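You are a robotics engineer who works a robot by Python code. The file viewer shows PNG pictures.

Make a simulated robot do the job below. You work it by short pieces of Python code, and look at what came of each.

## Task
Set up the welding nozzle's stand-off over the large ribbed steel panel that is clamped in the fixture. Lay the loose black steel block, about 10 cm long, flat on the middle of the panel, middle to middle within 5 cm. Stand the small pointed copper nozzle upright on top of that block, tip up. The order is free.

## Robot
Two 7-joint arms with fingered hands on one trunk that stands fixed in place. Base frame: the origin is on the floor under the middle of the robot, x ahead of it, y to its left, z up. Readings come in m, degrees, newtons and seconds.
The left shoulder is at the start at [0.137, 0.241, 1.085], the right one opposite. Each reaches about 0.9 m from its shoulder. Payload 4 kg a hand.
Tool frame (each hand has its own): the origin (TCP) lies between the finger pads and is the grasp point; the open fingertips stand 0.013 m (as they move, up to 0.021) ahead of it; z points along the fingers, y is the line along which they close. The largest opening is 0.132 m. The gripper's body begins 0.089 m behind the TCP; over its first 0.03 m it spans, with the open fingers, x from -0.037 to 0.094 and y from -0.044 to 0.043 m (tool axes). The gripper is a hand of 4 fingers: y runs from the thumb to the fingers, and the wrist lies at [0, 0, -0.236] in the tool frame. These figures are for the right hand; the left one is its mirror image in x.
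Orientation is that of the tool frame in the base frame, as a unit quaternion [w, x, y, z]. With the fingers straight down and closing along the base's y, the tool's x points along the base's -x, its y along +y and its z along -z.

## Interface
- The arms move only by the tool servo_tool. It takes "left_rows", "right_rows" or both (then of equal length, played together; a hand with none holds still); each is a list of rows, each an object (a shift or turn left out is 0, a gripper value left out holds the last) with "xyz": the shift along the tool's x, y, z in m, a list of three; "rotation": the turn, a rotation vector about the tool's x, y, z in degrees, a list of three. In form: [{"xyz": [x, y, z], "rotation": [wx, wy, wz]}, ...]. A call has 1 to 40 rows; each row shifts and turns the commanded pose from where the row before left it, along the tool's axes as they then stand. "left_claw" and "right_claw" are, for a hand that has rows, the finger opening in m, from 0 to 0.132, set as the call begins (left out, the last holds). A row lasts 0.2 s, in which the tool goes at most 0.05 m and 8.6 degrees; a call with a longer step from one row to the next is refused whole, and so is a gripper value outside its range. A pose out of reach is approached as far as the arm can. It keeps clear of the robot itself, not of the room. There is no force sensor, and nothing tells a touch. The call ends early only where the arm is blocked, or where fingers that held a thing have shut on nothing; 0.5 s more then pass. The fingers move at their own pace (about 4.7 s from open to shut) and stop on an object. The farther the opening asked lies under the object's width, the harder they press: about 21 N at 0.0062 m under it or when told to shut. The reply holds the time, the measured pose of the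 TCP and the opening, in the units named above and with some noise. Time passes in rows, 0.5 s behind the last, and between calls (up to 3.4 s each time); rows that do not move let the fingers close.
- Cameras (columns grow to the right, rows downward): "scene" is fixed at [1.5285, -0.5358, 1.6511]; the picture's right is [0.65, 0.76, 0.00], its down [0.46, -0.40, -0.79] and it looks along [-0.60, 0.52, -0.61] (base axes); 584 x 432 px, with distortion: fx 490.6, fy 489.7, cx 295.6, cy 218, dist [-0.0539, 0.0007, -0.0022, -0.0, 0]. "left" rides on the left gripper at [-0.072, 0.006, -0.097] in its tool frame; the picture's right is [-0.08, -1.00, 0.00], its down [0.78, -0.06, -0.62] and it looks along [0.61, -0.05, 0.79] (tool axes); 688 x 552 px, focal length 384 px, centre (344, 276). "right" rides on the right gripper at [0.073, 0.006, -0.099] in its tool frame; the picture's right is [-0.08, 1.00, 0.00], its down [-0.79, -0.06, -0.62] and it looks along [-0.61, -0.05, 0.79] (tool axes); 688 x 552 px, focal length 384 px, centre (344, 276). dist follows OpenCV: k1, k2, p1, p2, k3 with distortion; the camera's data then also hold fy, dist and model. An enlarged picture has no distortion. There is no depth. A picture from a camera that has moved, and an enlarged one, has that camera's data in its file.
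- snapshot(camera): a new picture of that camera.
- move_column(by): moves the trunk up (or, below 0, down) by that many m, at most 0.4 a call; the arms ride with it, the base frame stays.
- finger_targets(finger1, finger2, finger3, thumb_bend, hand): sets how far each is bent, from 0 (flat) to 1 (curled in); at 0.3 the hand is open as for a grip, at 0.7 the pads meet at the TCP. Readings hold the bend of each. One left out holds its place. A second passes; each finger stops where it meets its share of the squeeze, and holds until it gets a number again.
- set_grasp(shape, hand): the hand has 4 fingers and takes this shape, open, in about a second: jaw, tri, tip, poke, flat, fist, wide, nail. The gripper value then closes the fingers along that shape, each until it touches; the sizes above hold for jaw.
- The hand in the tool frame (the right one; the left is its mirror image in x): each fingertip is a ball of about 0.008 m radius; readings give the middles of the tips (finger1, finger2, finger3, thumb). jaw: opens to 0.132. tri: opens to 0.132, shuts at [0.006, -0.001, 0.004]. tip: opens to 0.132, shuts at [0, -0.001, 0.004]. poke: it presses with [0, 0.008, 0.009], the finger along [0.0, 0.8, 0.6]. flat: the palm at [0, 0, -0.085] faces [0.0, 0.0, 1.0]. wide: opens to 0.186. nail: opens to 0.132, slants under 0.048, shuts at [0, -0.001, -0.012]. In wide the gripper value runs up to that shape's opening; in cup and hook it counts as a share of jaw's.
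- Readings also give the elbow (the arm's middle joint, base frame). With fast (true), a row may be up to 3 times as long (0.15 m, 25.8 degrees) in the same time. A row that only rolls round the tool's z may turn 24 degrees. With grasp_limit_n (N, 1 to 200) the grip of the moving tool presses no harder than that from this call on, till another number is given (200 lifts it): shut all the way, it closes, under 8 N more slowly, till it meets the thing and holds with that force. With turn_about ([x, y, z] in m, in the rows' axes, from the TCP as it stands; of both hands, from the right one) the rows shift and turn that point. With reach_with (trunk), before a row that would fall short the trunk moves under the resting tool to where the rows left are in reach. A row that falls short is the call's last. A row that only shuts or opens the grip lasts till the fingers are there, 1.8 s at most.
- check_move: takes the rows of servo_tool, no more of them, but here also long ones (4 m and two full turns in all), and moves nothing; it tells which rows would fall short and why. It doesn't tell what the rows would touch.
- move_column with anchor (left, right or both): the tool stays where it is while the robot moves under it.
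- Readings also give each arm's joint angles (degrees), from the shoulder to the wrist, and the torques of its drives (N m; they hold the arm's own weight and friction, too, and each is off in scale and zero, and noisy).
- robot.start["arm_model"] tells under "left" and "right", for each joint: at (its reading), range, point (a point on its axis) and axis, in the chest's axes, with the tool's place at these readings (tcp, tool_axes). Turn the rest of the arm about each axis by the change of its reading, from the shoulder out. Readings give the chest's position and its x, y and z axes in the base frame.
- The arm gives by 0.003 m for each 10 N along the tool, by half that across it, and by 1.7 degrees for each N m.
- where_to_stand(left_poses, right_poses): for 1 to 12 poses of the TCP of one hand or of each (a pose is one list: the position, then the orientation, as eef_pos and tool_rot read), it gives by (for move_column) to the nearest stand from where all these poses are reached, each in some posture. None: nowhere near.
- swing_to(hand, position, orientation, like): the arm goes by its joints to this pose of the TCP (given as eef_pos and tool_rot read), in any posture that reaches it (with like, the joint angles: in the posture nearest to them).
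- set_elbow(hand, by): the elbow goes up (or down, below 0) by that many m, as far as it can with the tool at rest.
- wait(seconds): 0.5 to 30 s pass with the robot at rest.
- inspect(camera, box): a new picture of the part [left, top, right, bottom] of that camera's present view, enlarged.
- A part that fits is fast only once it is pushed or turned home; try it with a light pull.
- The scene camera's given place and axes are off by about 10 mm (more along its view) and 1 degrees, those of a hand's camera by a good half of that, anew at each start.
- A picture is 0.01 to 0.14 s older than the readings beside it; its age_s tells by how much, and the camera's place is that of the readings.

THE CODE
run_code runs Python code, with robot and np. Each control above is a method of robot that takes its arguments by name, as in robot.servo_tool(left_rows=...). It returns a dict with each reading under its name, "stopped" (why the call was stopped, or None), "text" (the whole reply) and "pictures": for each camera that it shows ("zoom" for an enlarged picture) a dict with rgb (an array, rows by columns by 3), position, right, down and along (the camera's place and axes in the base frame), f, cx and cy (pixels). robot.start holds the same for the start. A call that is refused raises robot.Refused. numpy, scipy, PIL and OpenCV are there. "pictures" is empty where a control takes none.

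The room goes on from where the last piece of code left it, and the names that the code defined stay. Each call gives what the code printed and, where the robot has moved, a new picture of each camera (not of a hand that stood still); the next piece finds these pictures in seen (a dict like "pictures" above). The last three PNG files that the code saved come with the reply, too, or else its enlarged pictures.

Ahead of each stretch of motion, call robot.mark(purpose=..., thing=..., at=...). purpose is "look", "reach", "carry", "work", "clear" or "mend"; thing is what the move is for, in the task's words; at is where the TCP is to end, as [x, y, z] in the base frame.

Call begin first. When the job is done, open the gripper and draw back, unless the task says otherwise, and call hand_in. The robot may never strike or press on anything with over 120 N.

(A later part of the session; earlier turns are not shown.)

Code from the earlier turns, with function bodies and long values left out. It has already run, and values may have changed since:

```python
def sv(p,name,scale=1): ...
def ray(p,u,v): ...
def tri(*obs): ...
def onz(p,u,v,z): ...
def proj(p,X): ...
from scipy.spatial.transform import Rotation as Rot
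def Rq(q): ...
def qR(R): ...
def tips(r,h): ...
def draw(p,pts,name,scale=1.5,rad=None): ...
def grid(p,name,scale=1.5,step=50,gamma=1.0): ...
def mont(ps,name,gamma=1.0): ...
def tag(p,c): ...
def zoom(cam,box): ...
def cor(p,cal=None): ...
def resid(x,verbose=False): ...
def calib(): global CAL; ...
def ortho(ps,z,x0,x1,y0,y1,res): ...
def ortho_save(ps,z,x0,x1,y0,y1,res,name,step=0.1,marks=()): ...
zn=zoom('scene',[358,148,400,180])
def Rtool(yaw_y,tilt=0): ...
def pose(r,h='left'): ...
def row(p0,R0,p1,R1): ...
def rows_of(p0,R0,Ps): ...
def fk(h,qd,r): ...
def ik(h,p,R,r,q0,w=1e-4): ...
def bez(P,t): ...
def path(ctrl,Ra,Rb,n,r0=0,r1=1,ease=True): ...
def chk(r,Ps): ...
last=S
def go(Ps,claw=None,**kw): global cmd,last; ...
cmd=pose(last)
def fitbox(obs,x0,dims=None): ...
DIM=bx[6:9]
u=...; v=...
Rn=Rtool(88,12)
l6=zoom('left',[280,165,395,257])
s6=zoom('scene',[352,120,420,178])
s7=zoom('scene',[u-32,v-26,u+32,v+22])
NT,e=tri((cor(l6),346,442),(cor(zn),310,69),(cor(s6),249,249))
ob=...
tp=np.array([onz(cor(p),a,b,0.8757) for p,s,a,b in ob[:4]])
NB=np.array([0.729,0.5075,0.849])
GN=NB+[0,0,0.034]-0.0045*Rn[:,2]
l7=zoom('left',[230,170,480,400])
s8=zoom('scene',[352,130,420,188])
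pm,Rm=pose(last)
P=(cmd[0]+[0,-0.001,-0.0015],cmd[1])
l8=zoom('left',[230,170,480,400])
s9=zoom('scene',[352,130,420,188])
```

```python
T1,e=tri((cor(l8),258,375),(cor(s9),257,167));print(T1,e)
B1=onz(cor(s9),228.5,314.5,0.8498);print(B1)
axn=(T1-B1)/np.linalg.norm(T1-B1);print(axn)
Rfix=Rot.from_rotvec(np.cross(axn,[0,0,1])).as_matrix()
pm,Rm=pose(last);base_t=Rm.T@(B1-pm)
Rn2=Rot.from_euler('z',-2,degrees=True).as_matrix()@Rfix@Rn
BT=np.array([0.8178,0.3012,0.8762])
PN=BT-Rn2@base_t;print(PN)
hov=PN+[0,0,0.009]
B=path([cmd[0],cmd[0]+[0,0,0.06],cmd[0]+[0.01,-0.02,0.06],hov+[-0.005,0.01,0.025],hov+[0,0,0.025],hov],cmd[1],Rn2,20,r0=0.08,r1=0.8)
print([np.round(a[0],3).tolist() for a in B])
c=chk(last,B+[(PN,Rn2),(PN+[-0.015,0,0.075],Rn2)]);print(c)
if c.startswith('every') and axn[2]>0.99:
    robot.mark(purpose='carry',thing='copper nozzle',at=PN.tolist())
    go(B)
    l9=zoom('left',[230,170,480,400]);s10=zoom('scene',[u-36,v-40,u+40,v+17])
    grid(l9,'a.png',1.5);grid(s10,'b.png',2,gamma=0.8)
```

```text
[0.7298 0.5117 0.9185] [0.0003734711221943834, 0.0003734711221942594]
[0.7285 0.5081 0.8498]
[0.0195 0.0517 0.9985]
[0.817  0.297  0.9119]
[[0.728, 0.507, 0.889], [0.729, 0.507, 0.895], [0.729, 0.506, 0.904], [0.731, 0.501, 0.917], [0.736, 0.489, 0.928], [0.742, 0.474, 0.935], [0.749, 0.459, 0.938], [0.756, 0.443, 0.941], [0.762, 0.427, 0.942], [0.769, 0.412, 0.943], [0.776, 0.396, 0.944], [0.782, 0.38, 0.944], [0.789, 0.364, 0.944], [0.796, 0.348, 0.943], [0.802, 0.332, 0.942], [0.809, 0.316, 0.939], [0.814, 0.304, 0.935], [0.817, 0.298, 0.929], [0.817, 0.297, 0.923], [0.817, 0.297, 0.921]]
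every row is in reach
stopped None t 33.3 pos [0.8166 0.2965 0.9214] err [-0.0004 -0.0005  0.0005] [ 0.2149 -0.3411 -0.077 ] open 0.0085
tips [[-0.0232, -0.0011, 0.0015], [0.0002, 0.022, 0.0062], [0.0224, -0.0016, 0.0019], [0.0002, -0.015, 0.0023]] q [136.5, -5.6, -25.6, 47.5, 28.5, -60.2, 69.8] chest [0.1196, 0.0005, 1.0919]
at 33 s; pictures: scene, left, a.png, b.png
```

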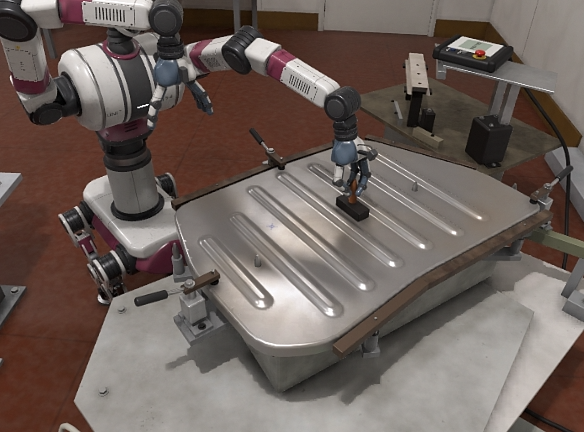

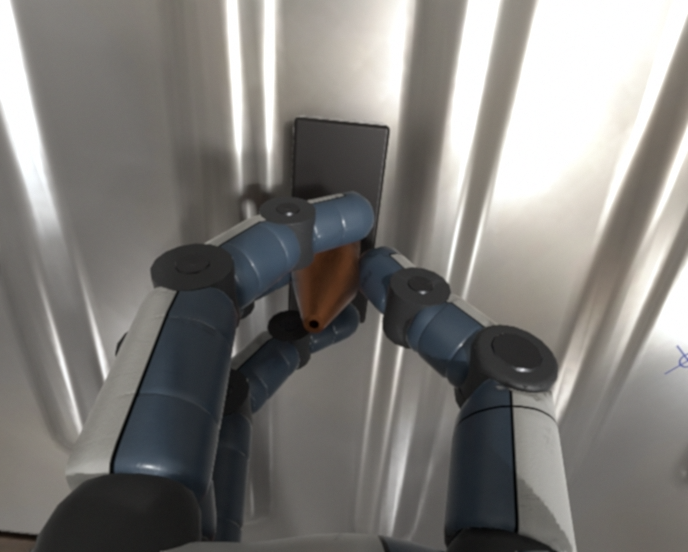

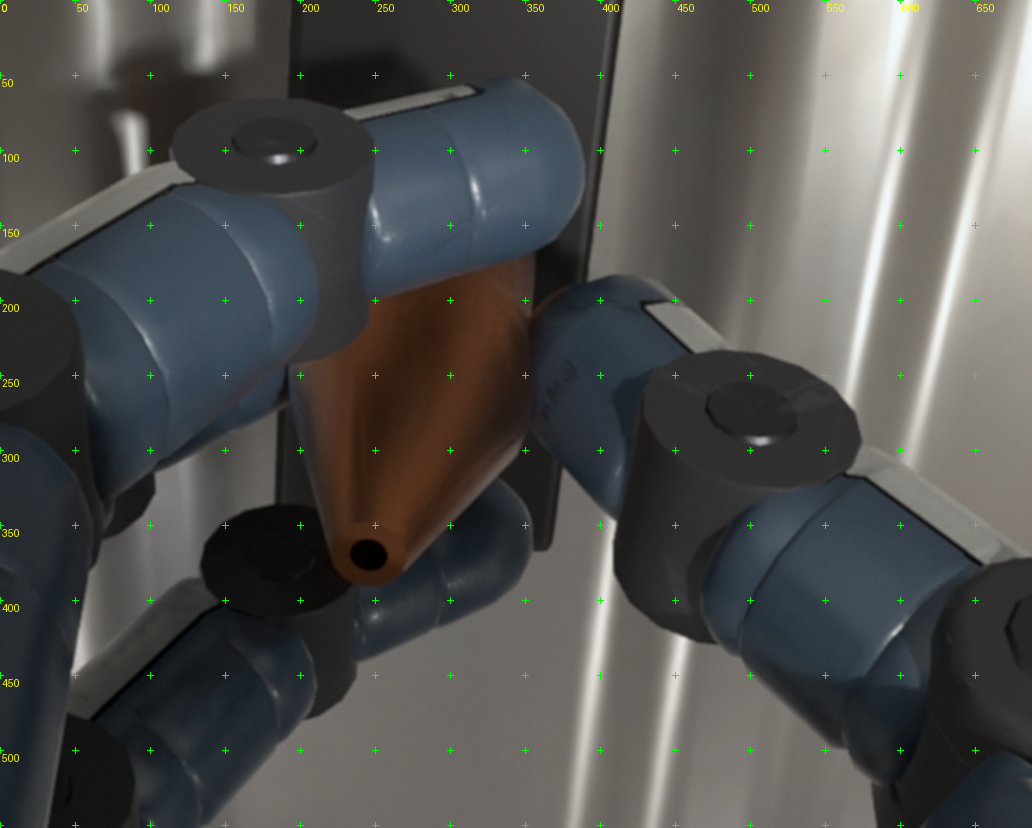

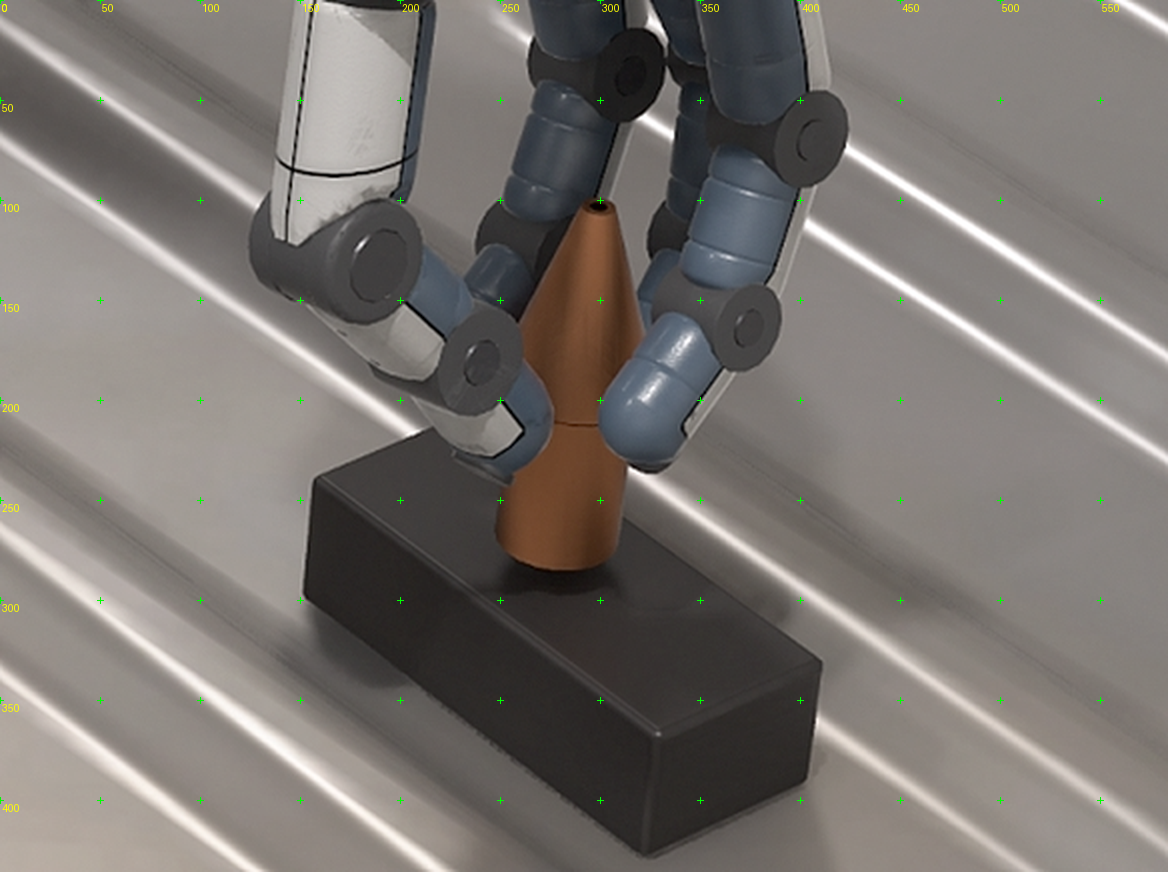

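```python
T2,e=tri((cor(l9),245,369),(cor(s10),299,103));print(T2,e)
o,d=ray(cor(s10),279,267)
ts=np.linspace(1.2,1.5,3001);Pp=o+ts[:,None]*d
pm,Rm=pose(last);mid=pm+Rm@np.array([0,0.0042,0.004]);print('pinch',mid)
for P in Pp[::20]:
    if 0.879<P[2]<0.889: print(P,np.linalg.norm(T2-P),(T2-P)/np.linalg.norm(T2-P),(T2+P)/2)
L9=tag(seen['left'],2)
print(tri((cor(L9),388,126),(cor(s10),328,367)),tri((cor(L9),295,118),(cor(s10),410,331)))
```

```text
[0.8162 0.3016 0.9519] [0.0002430200279558528, 0.00024302002795593543]
pinch [0.8178 0.3008 0.9177]
[0.8221 0.294  0.8887] 0.06392743420631959 [-0.0918  0.1191  0.9886] [0.8192 0.2978 0.9203]
[0.821  0.2953 0.8875] 0.06485083088310495 [-0.0741  0.0982  0.9924] [0.8186 0.2984 0.9197]
[0.82   0.2965 0.8863] 0.06582206080224792 [-0.057   0.0779  0.9953] [0.8181 0.2991 0.9191]
[0.8189 0.2977 0.8852] 0.06683903881924529 [-0.0403  0.0582  0.9975] [0.8176 0.2997 0.9185]
[0.8179 0.299  0.884 ] 0.06789970936834945 [-0.024  0.039  0.999] [0.817  0.3003 0.9179]
[0.8168 0.3002 0.8829] 0.06900205760940824 [-0.0083  0.0203  0.9998] [0.8165 0.3009 0.9174]
[0.8157 0.3015 0.8817] 0.07014411861558911 [0.0069 0.0023 1.    ] [0.816  0.3016 0.9168]
[0.8147 0.3027 0.8806] 0.07132398473433459 [ 0.0216 -0.0151  0.9997] [0.8155 0.3022 0.9162]
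[0.8136 0.304  0.8794] 0.07253981127911303 [ 0.0359 -0.032   0.9988] [0.8149 0.3028 0.9156]
(array([0.8631, 0.2773, 0.8765]), [0.0001468064768269797, 0.0001468064768270085]) (array([0.8663, 0.3152, 0.876 ]), [0.0005745407635084529, 0.0005745407635083476])
at 33 s; pictures: none, as the robot has not moved
```

```python
B2=np.array([0.8178,0.2992,0.8839]);axn=np.array([-0.018,0.034,1.0]);axn/=np.linalg.norm(axn)
Rfix=Rot.from_rotvec(np.cross(axn,[0,0,1])).as_matrix()
tgt=np.array([0.8182,0.3005,0.8758])
PN=tgt+Rfix@(cmd[0]-B2);Rn3=Rfix@cmd[1];print(PN)
go(path([cmd[0],[PN[0],PN[1],PN[2]+0.005],PN],cmd[1],Rn3,5,r1=0.6))
l10=zoom('left',[230,170,480,400]);s11=zoom('scene',[u-36,v-40,u+40,v+17])
grid(l10,'a.png',1.5);grid(s11,'b.png',2,gamma=0.8)
```

```text
[0.8181 0.297  0.9127]
stopped None t 34.6 pos [0.8172 0.2957 0.9134] err [-0.0009 -0.0013  0.0007] [ 0.1707 -0.0561 -0.0808] open 0.0086
tips [[-0.0232, -0.0011, 0.0015], [0.0004, 0.0209, 0.0052], [0.0224, -0.0016, 0.0019], [0.0002, -0.015, 0.0023]] q [134.4, -6.2, -26.9, 44.5, 27.1, -62.1, 71.6] chest [0.1194, 0.0005, 1.092]
at 35 s; pictures: scene, left, a.png, b.png
```

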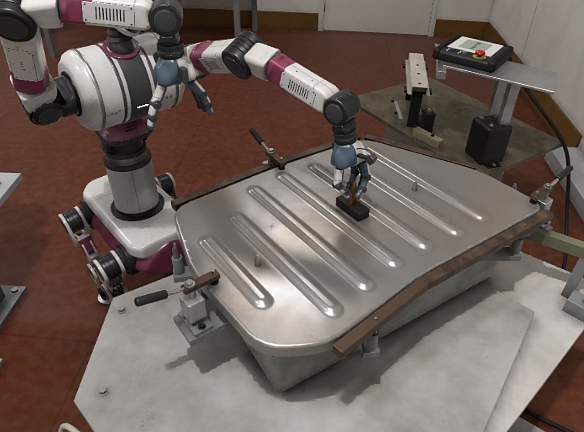

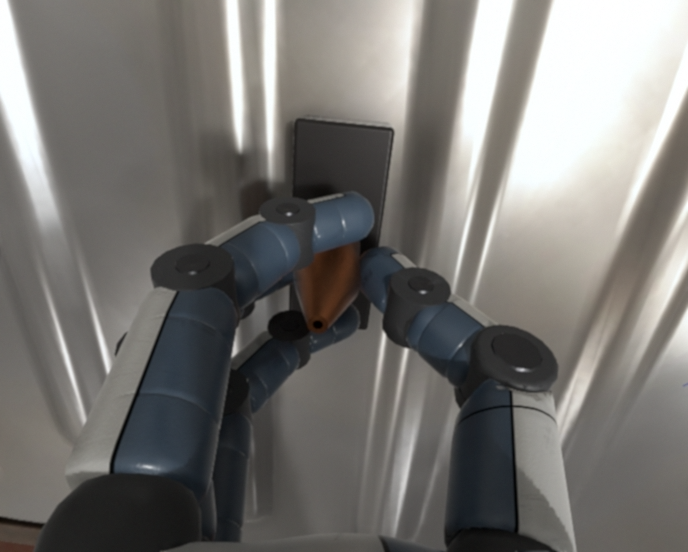

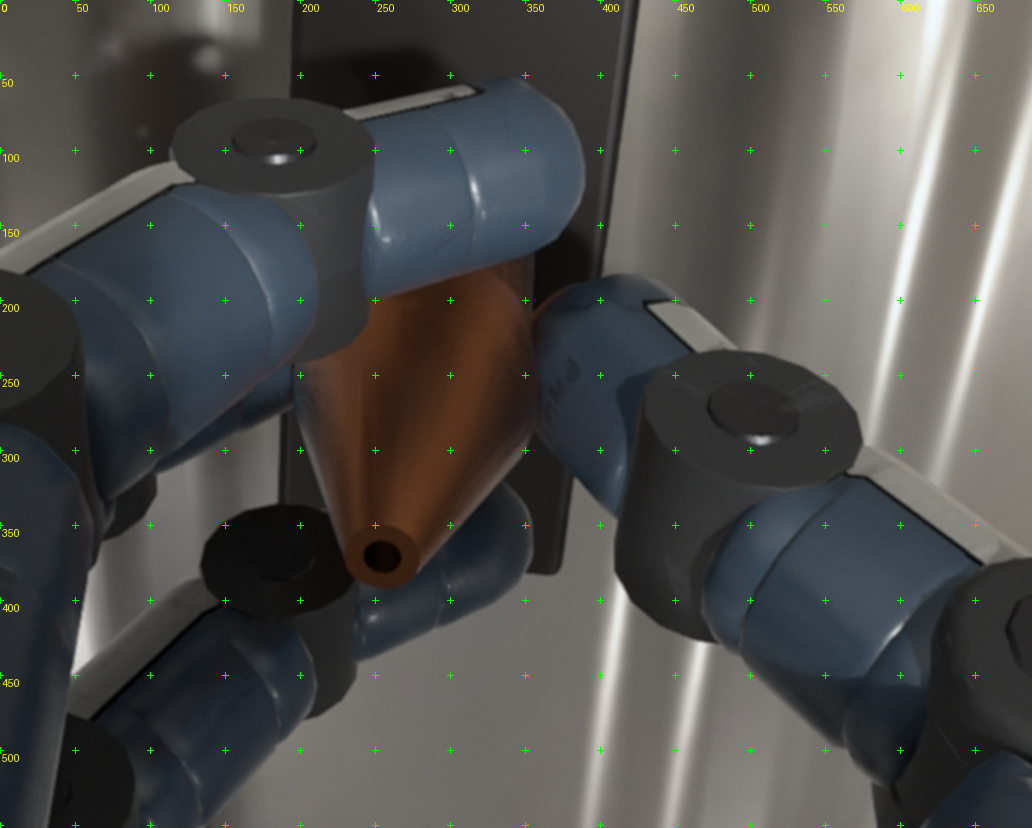

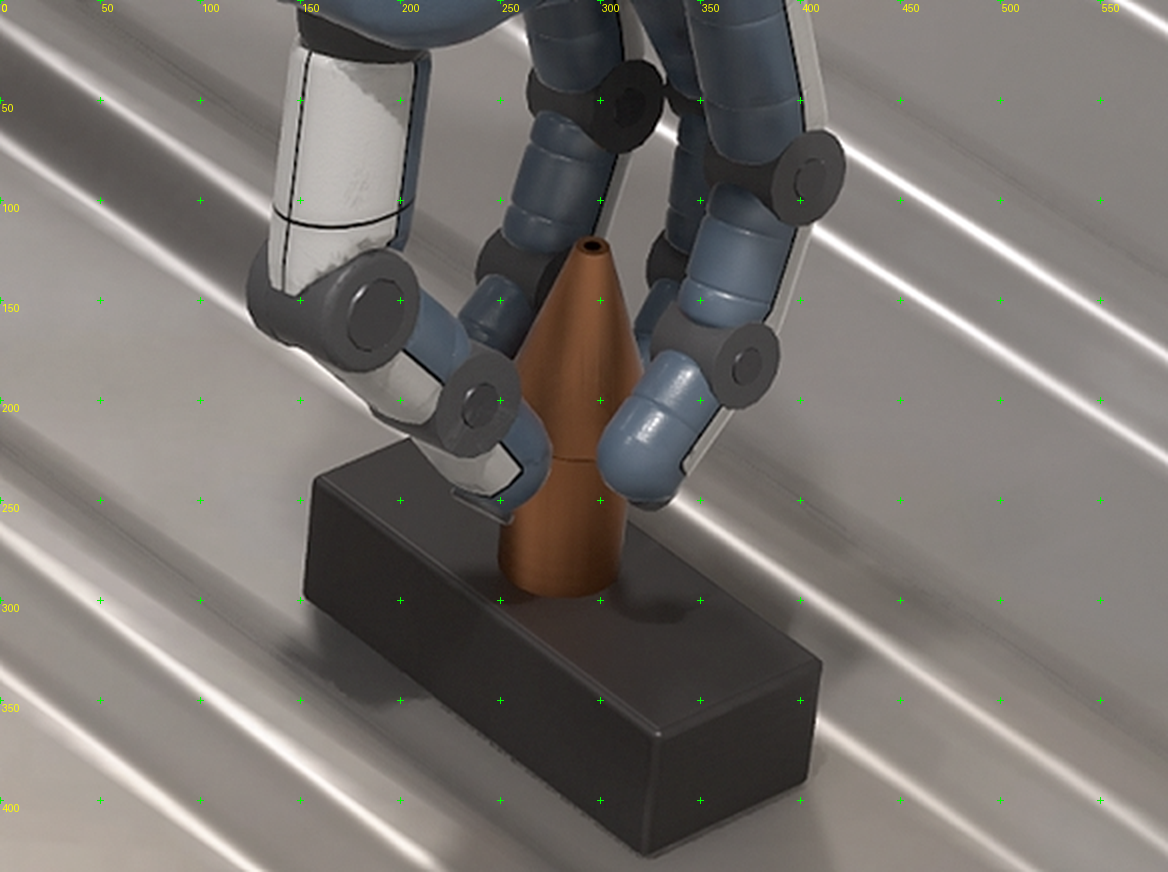

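```python
END=np.array([0.70,0.31,1.04])
A=path([cmd[0],cmd[0]+[-0.008,0,0.09],END],cmd[1],Rtool(86,12),11)
c=chk(last,A);print(c)
robot.mark(purpose='clear',thing='copper nozzle',at=END.tolist())
go([cmd],claw=0.062)
ft=np.array(last['left_fingertips'])
if c.startswith('every') and ft[:3,1].min()>0.029 and ft[3,1]<-0.026:
    go(A,claw=0.11)
s12=zoom('scene',[u-36,v-40,u+40,v+17]);grid(s12,'b.png',2,gamma=0.8)
```

```text
every row is in reach
stopped None t 36.2 pos [0.8169 0.2953 0.914 ] err [-0.0012 -0.0017  0.0013] [ 0.1707 -0.0561 -0.0808] open 0.0613
tips [[-0.0232, 0.0375, 0.0046], [-0.0001, 0.0389, 0.0045], [0.0231, 0.0375, 0.0058], [0.0, -0.0407, 0.0023]] q [134.4, -6.3, -26.8, 44.6, 27.2, -62.0, 71.5] chest [0.1196, 0.0005, 1.0919]
stopped None t 38.8 pos [0.6996 0.31   1.0407] err [-0.0004  0.      0.0007] [0.1832 0.0495 0.2443] open 0.1107
tips [[-0.0223, 0.0623, 0.006], [-0.0003, 0.0632, 0.0063], [0.0225, 0.0627, 0.0057], [0.0008, -0.0648, 0.0045]] q [163.4, -9.4, -26.0, 78.1, 30.0, -61.9, 59.0] chest [0.1185, 0.0008, 1.0922]
at 39 s; pictures: scene, left, b.png
```

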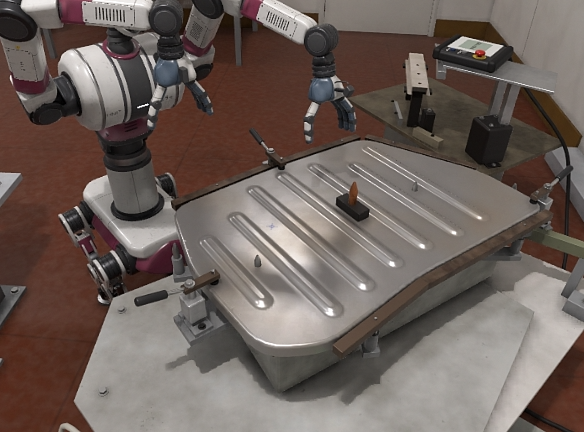

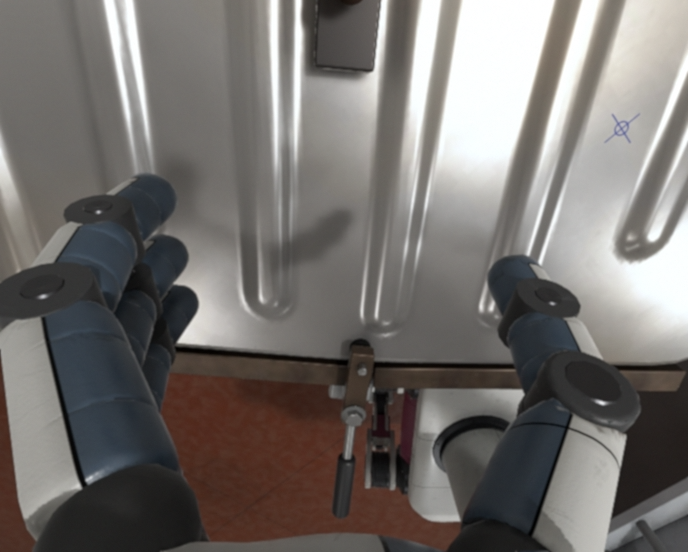

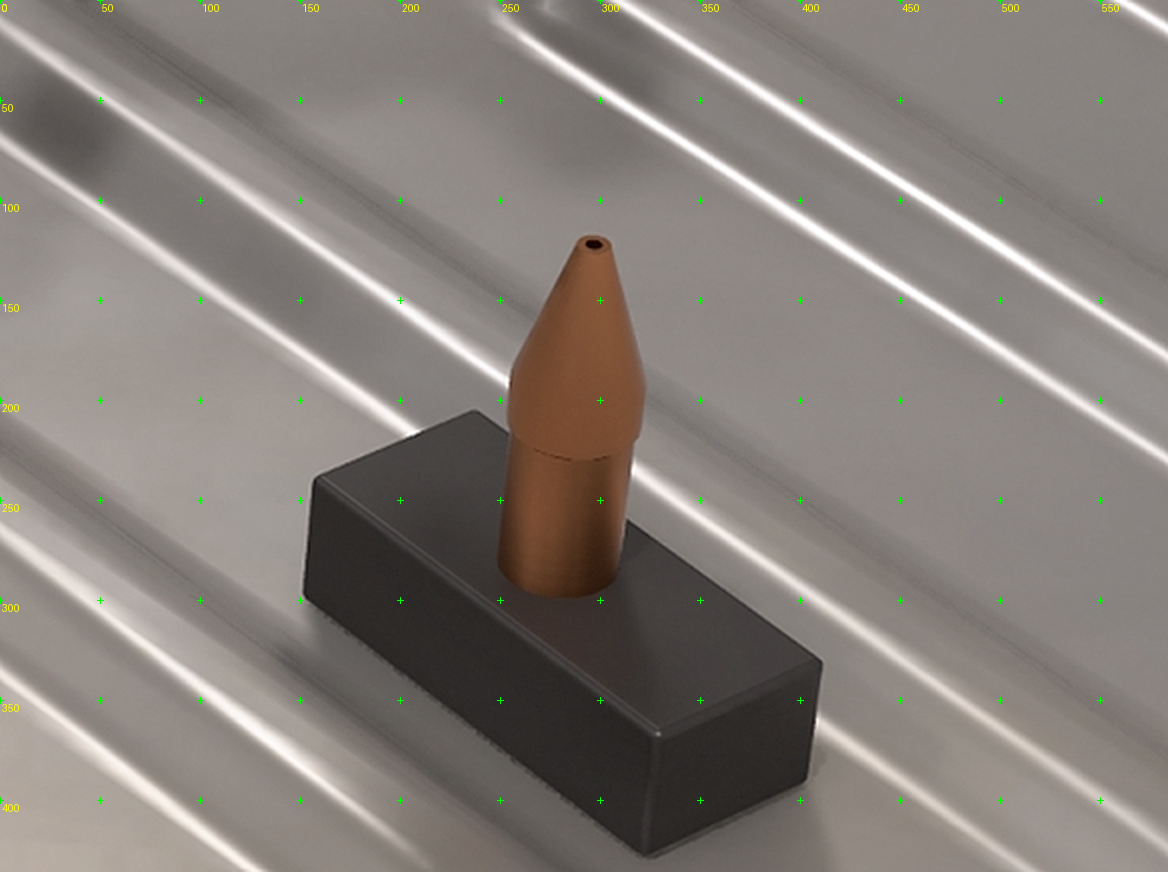

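Request:
hand_in()

```text
Handed in.
```

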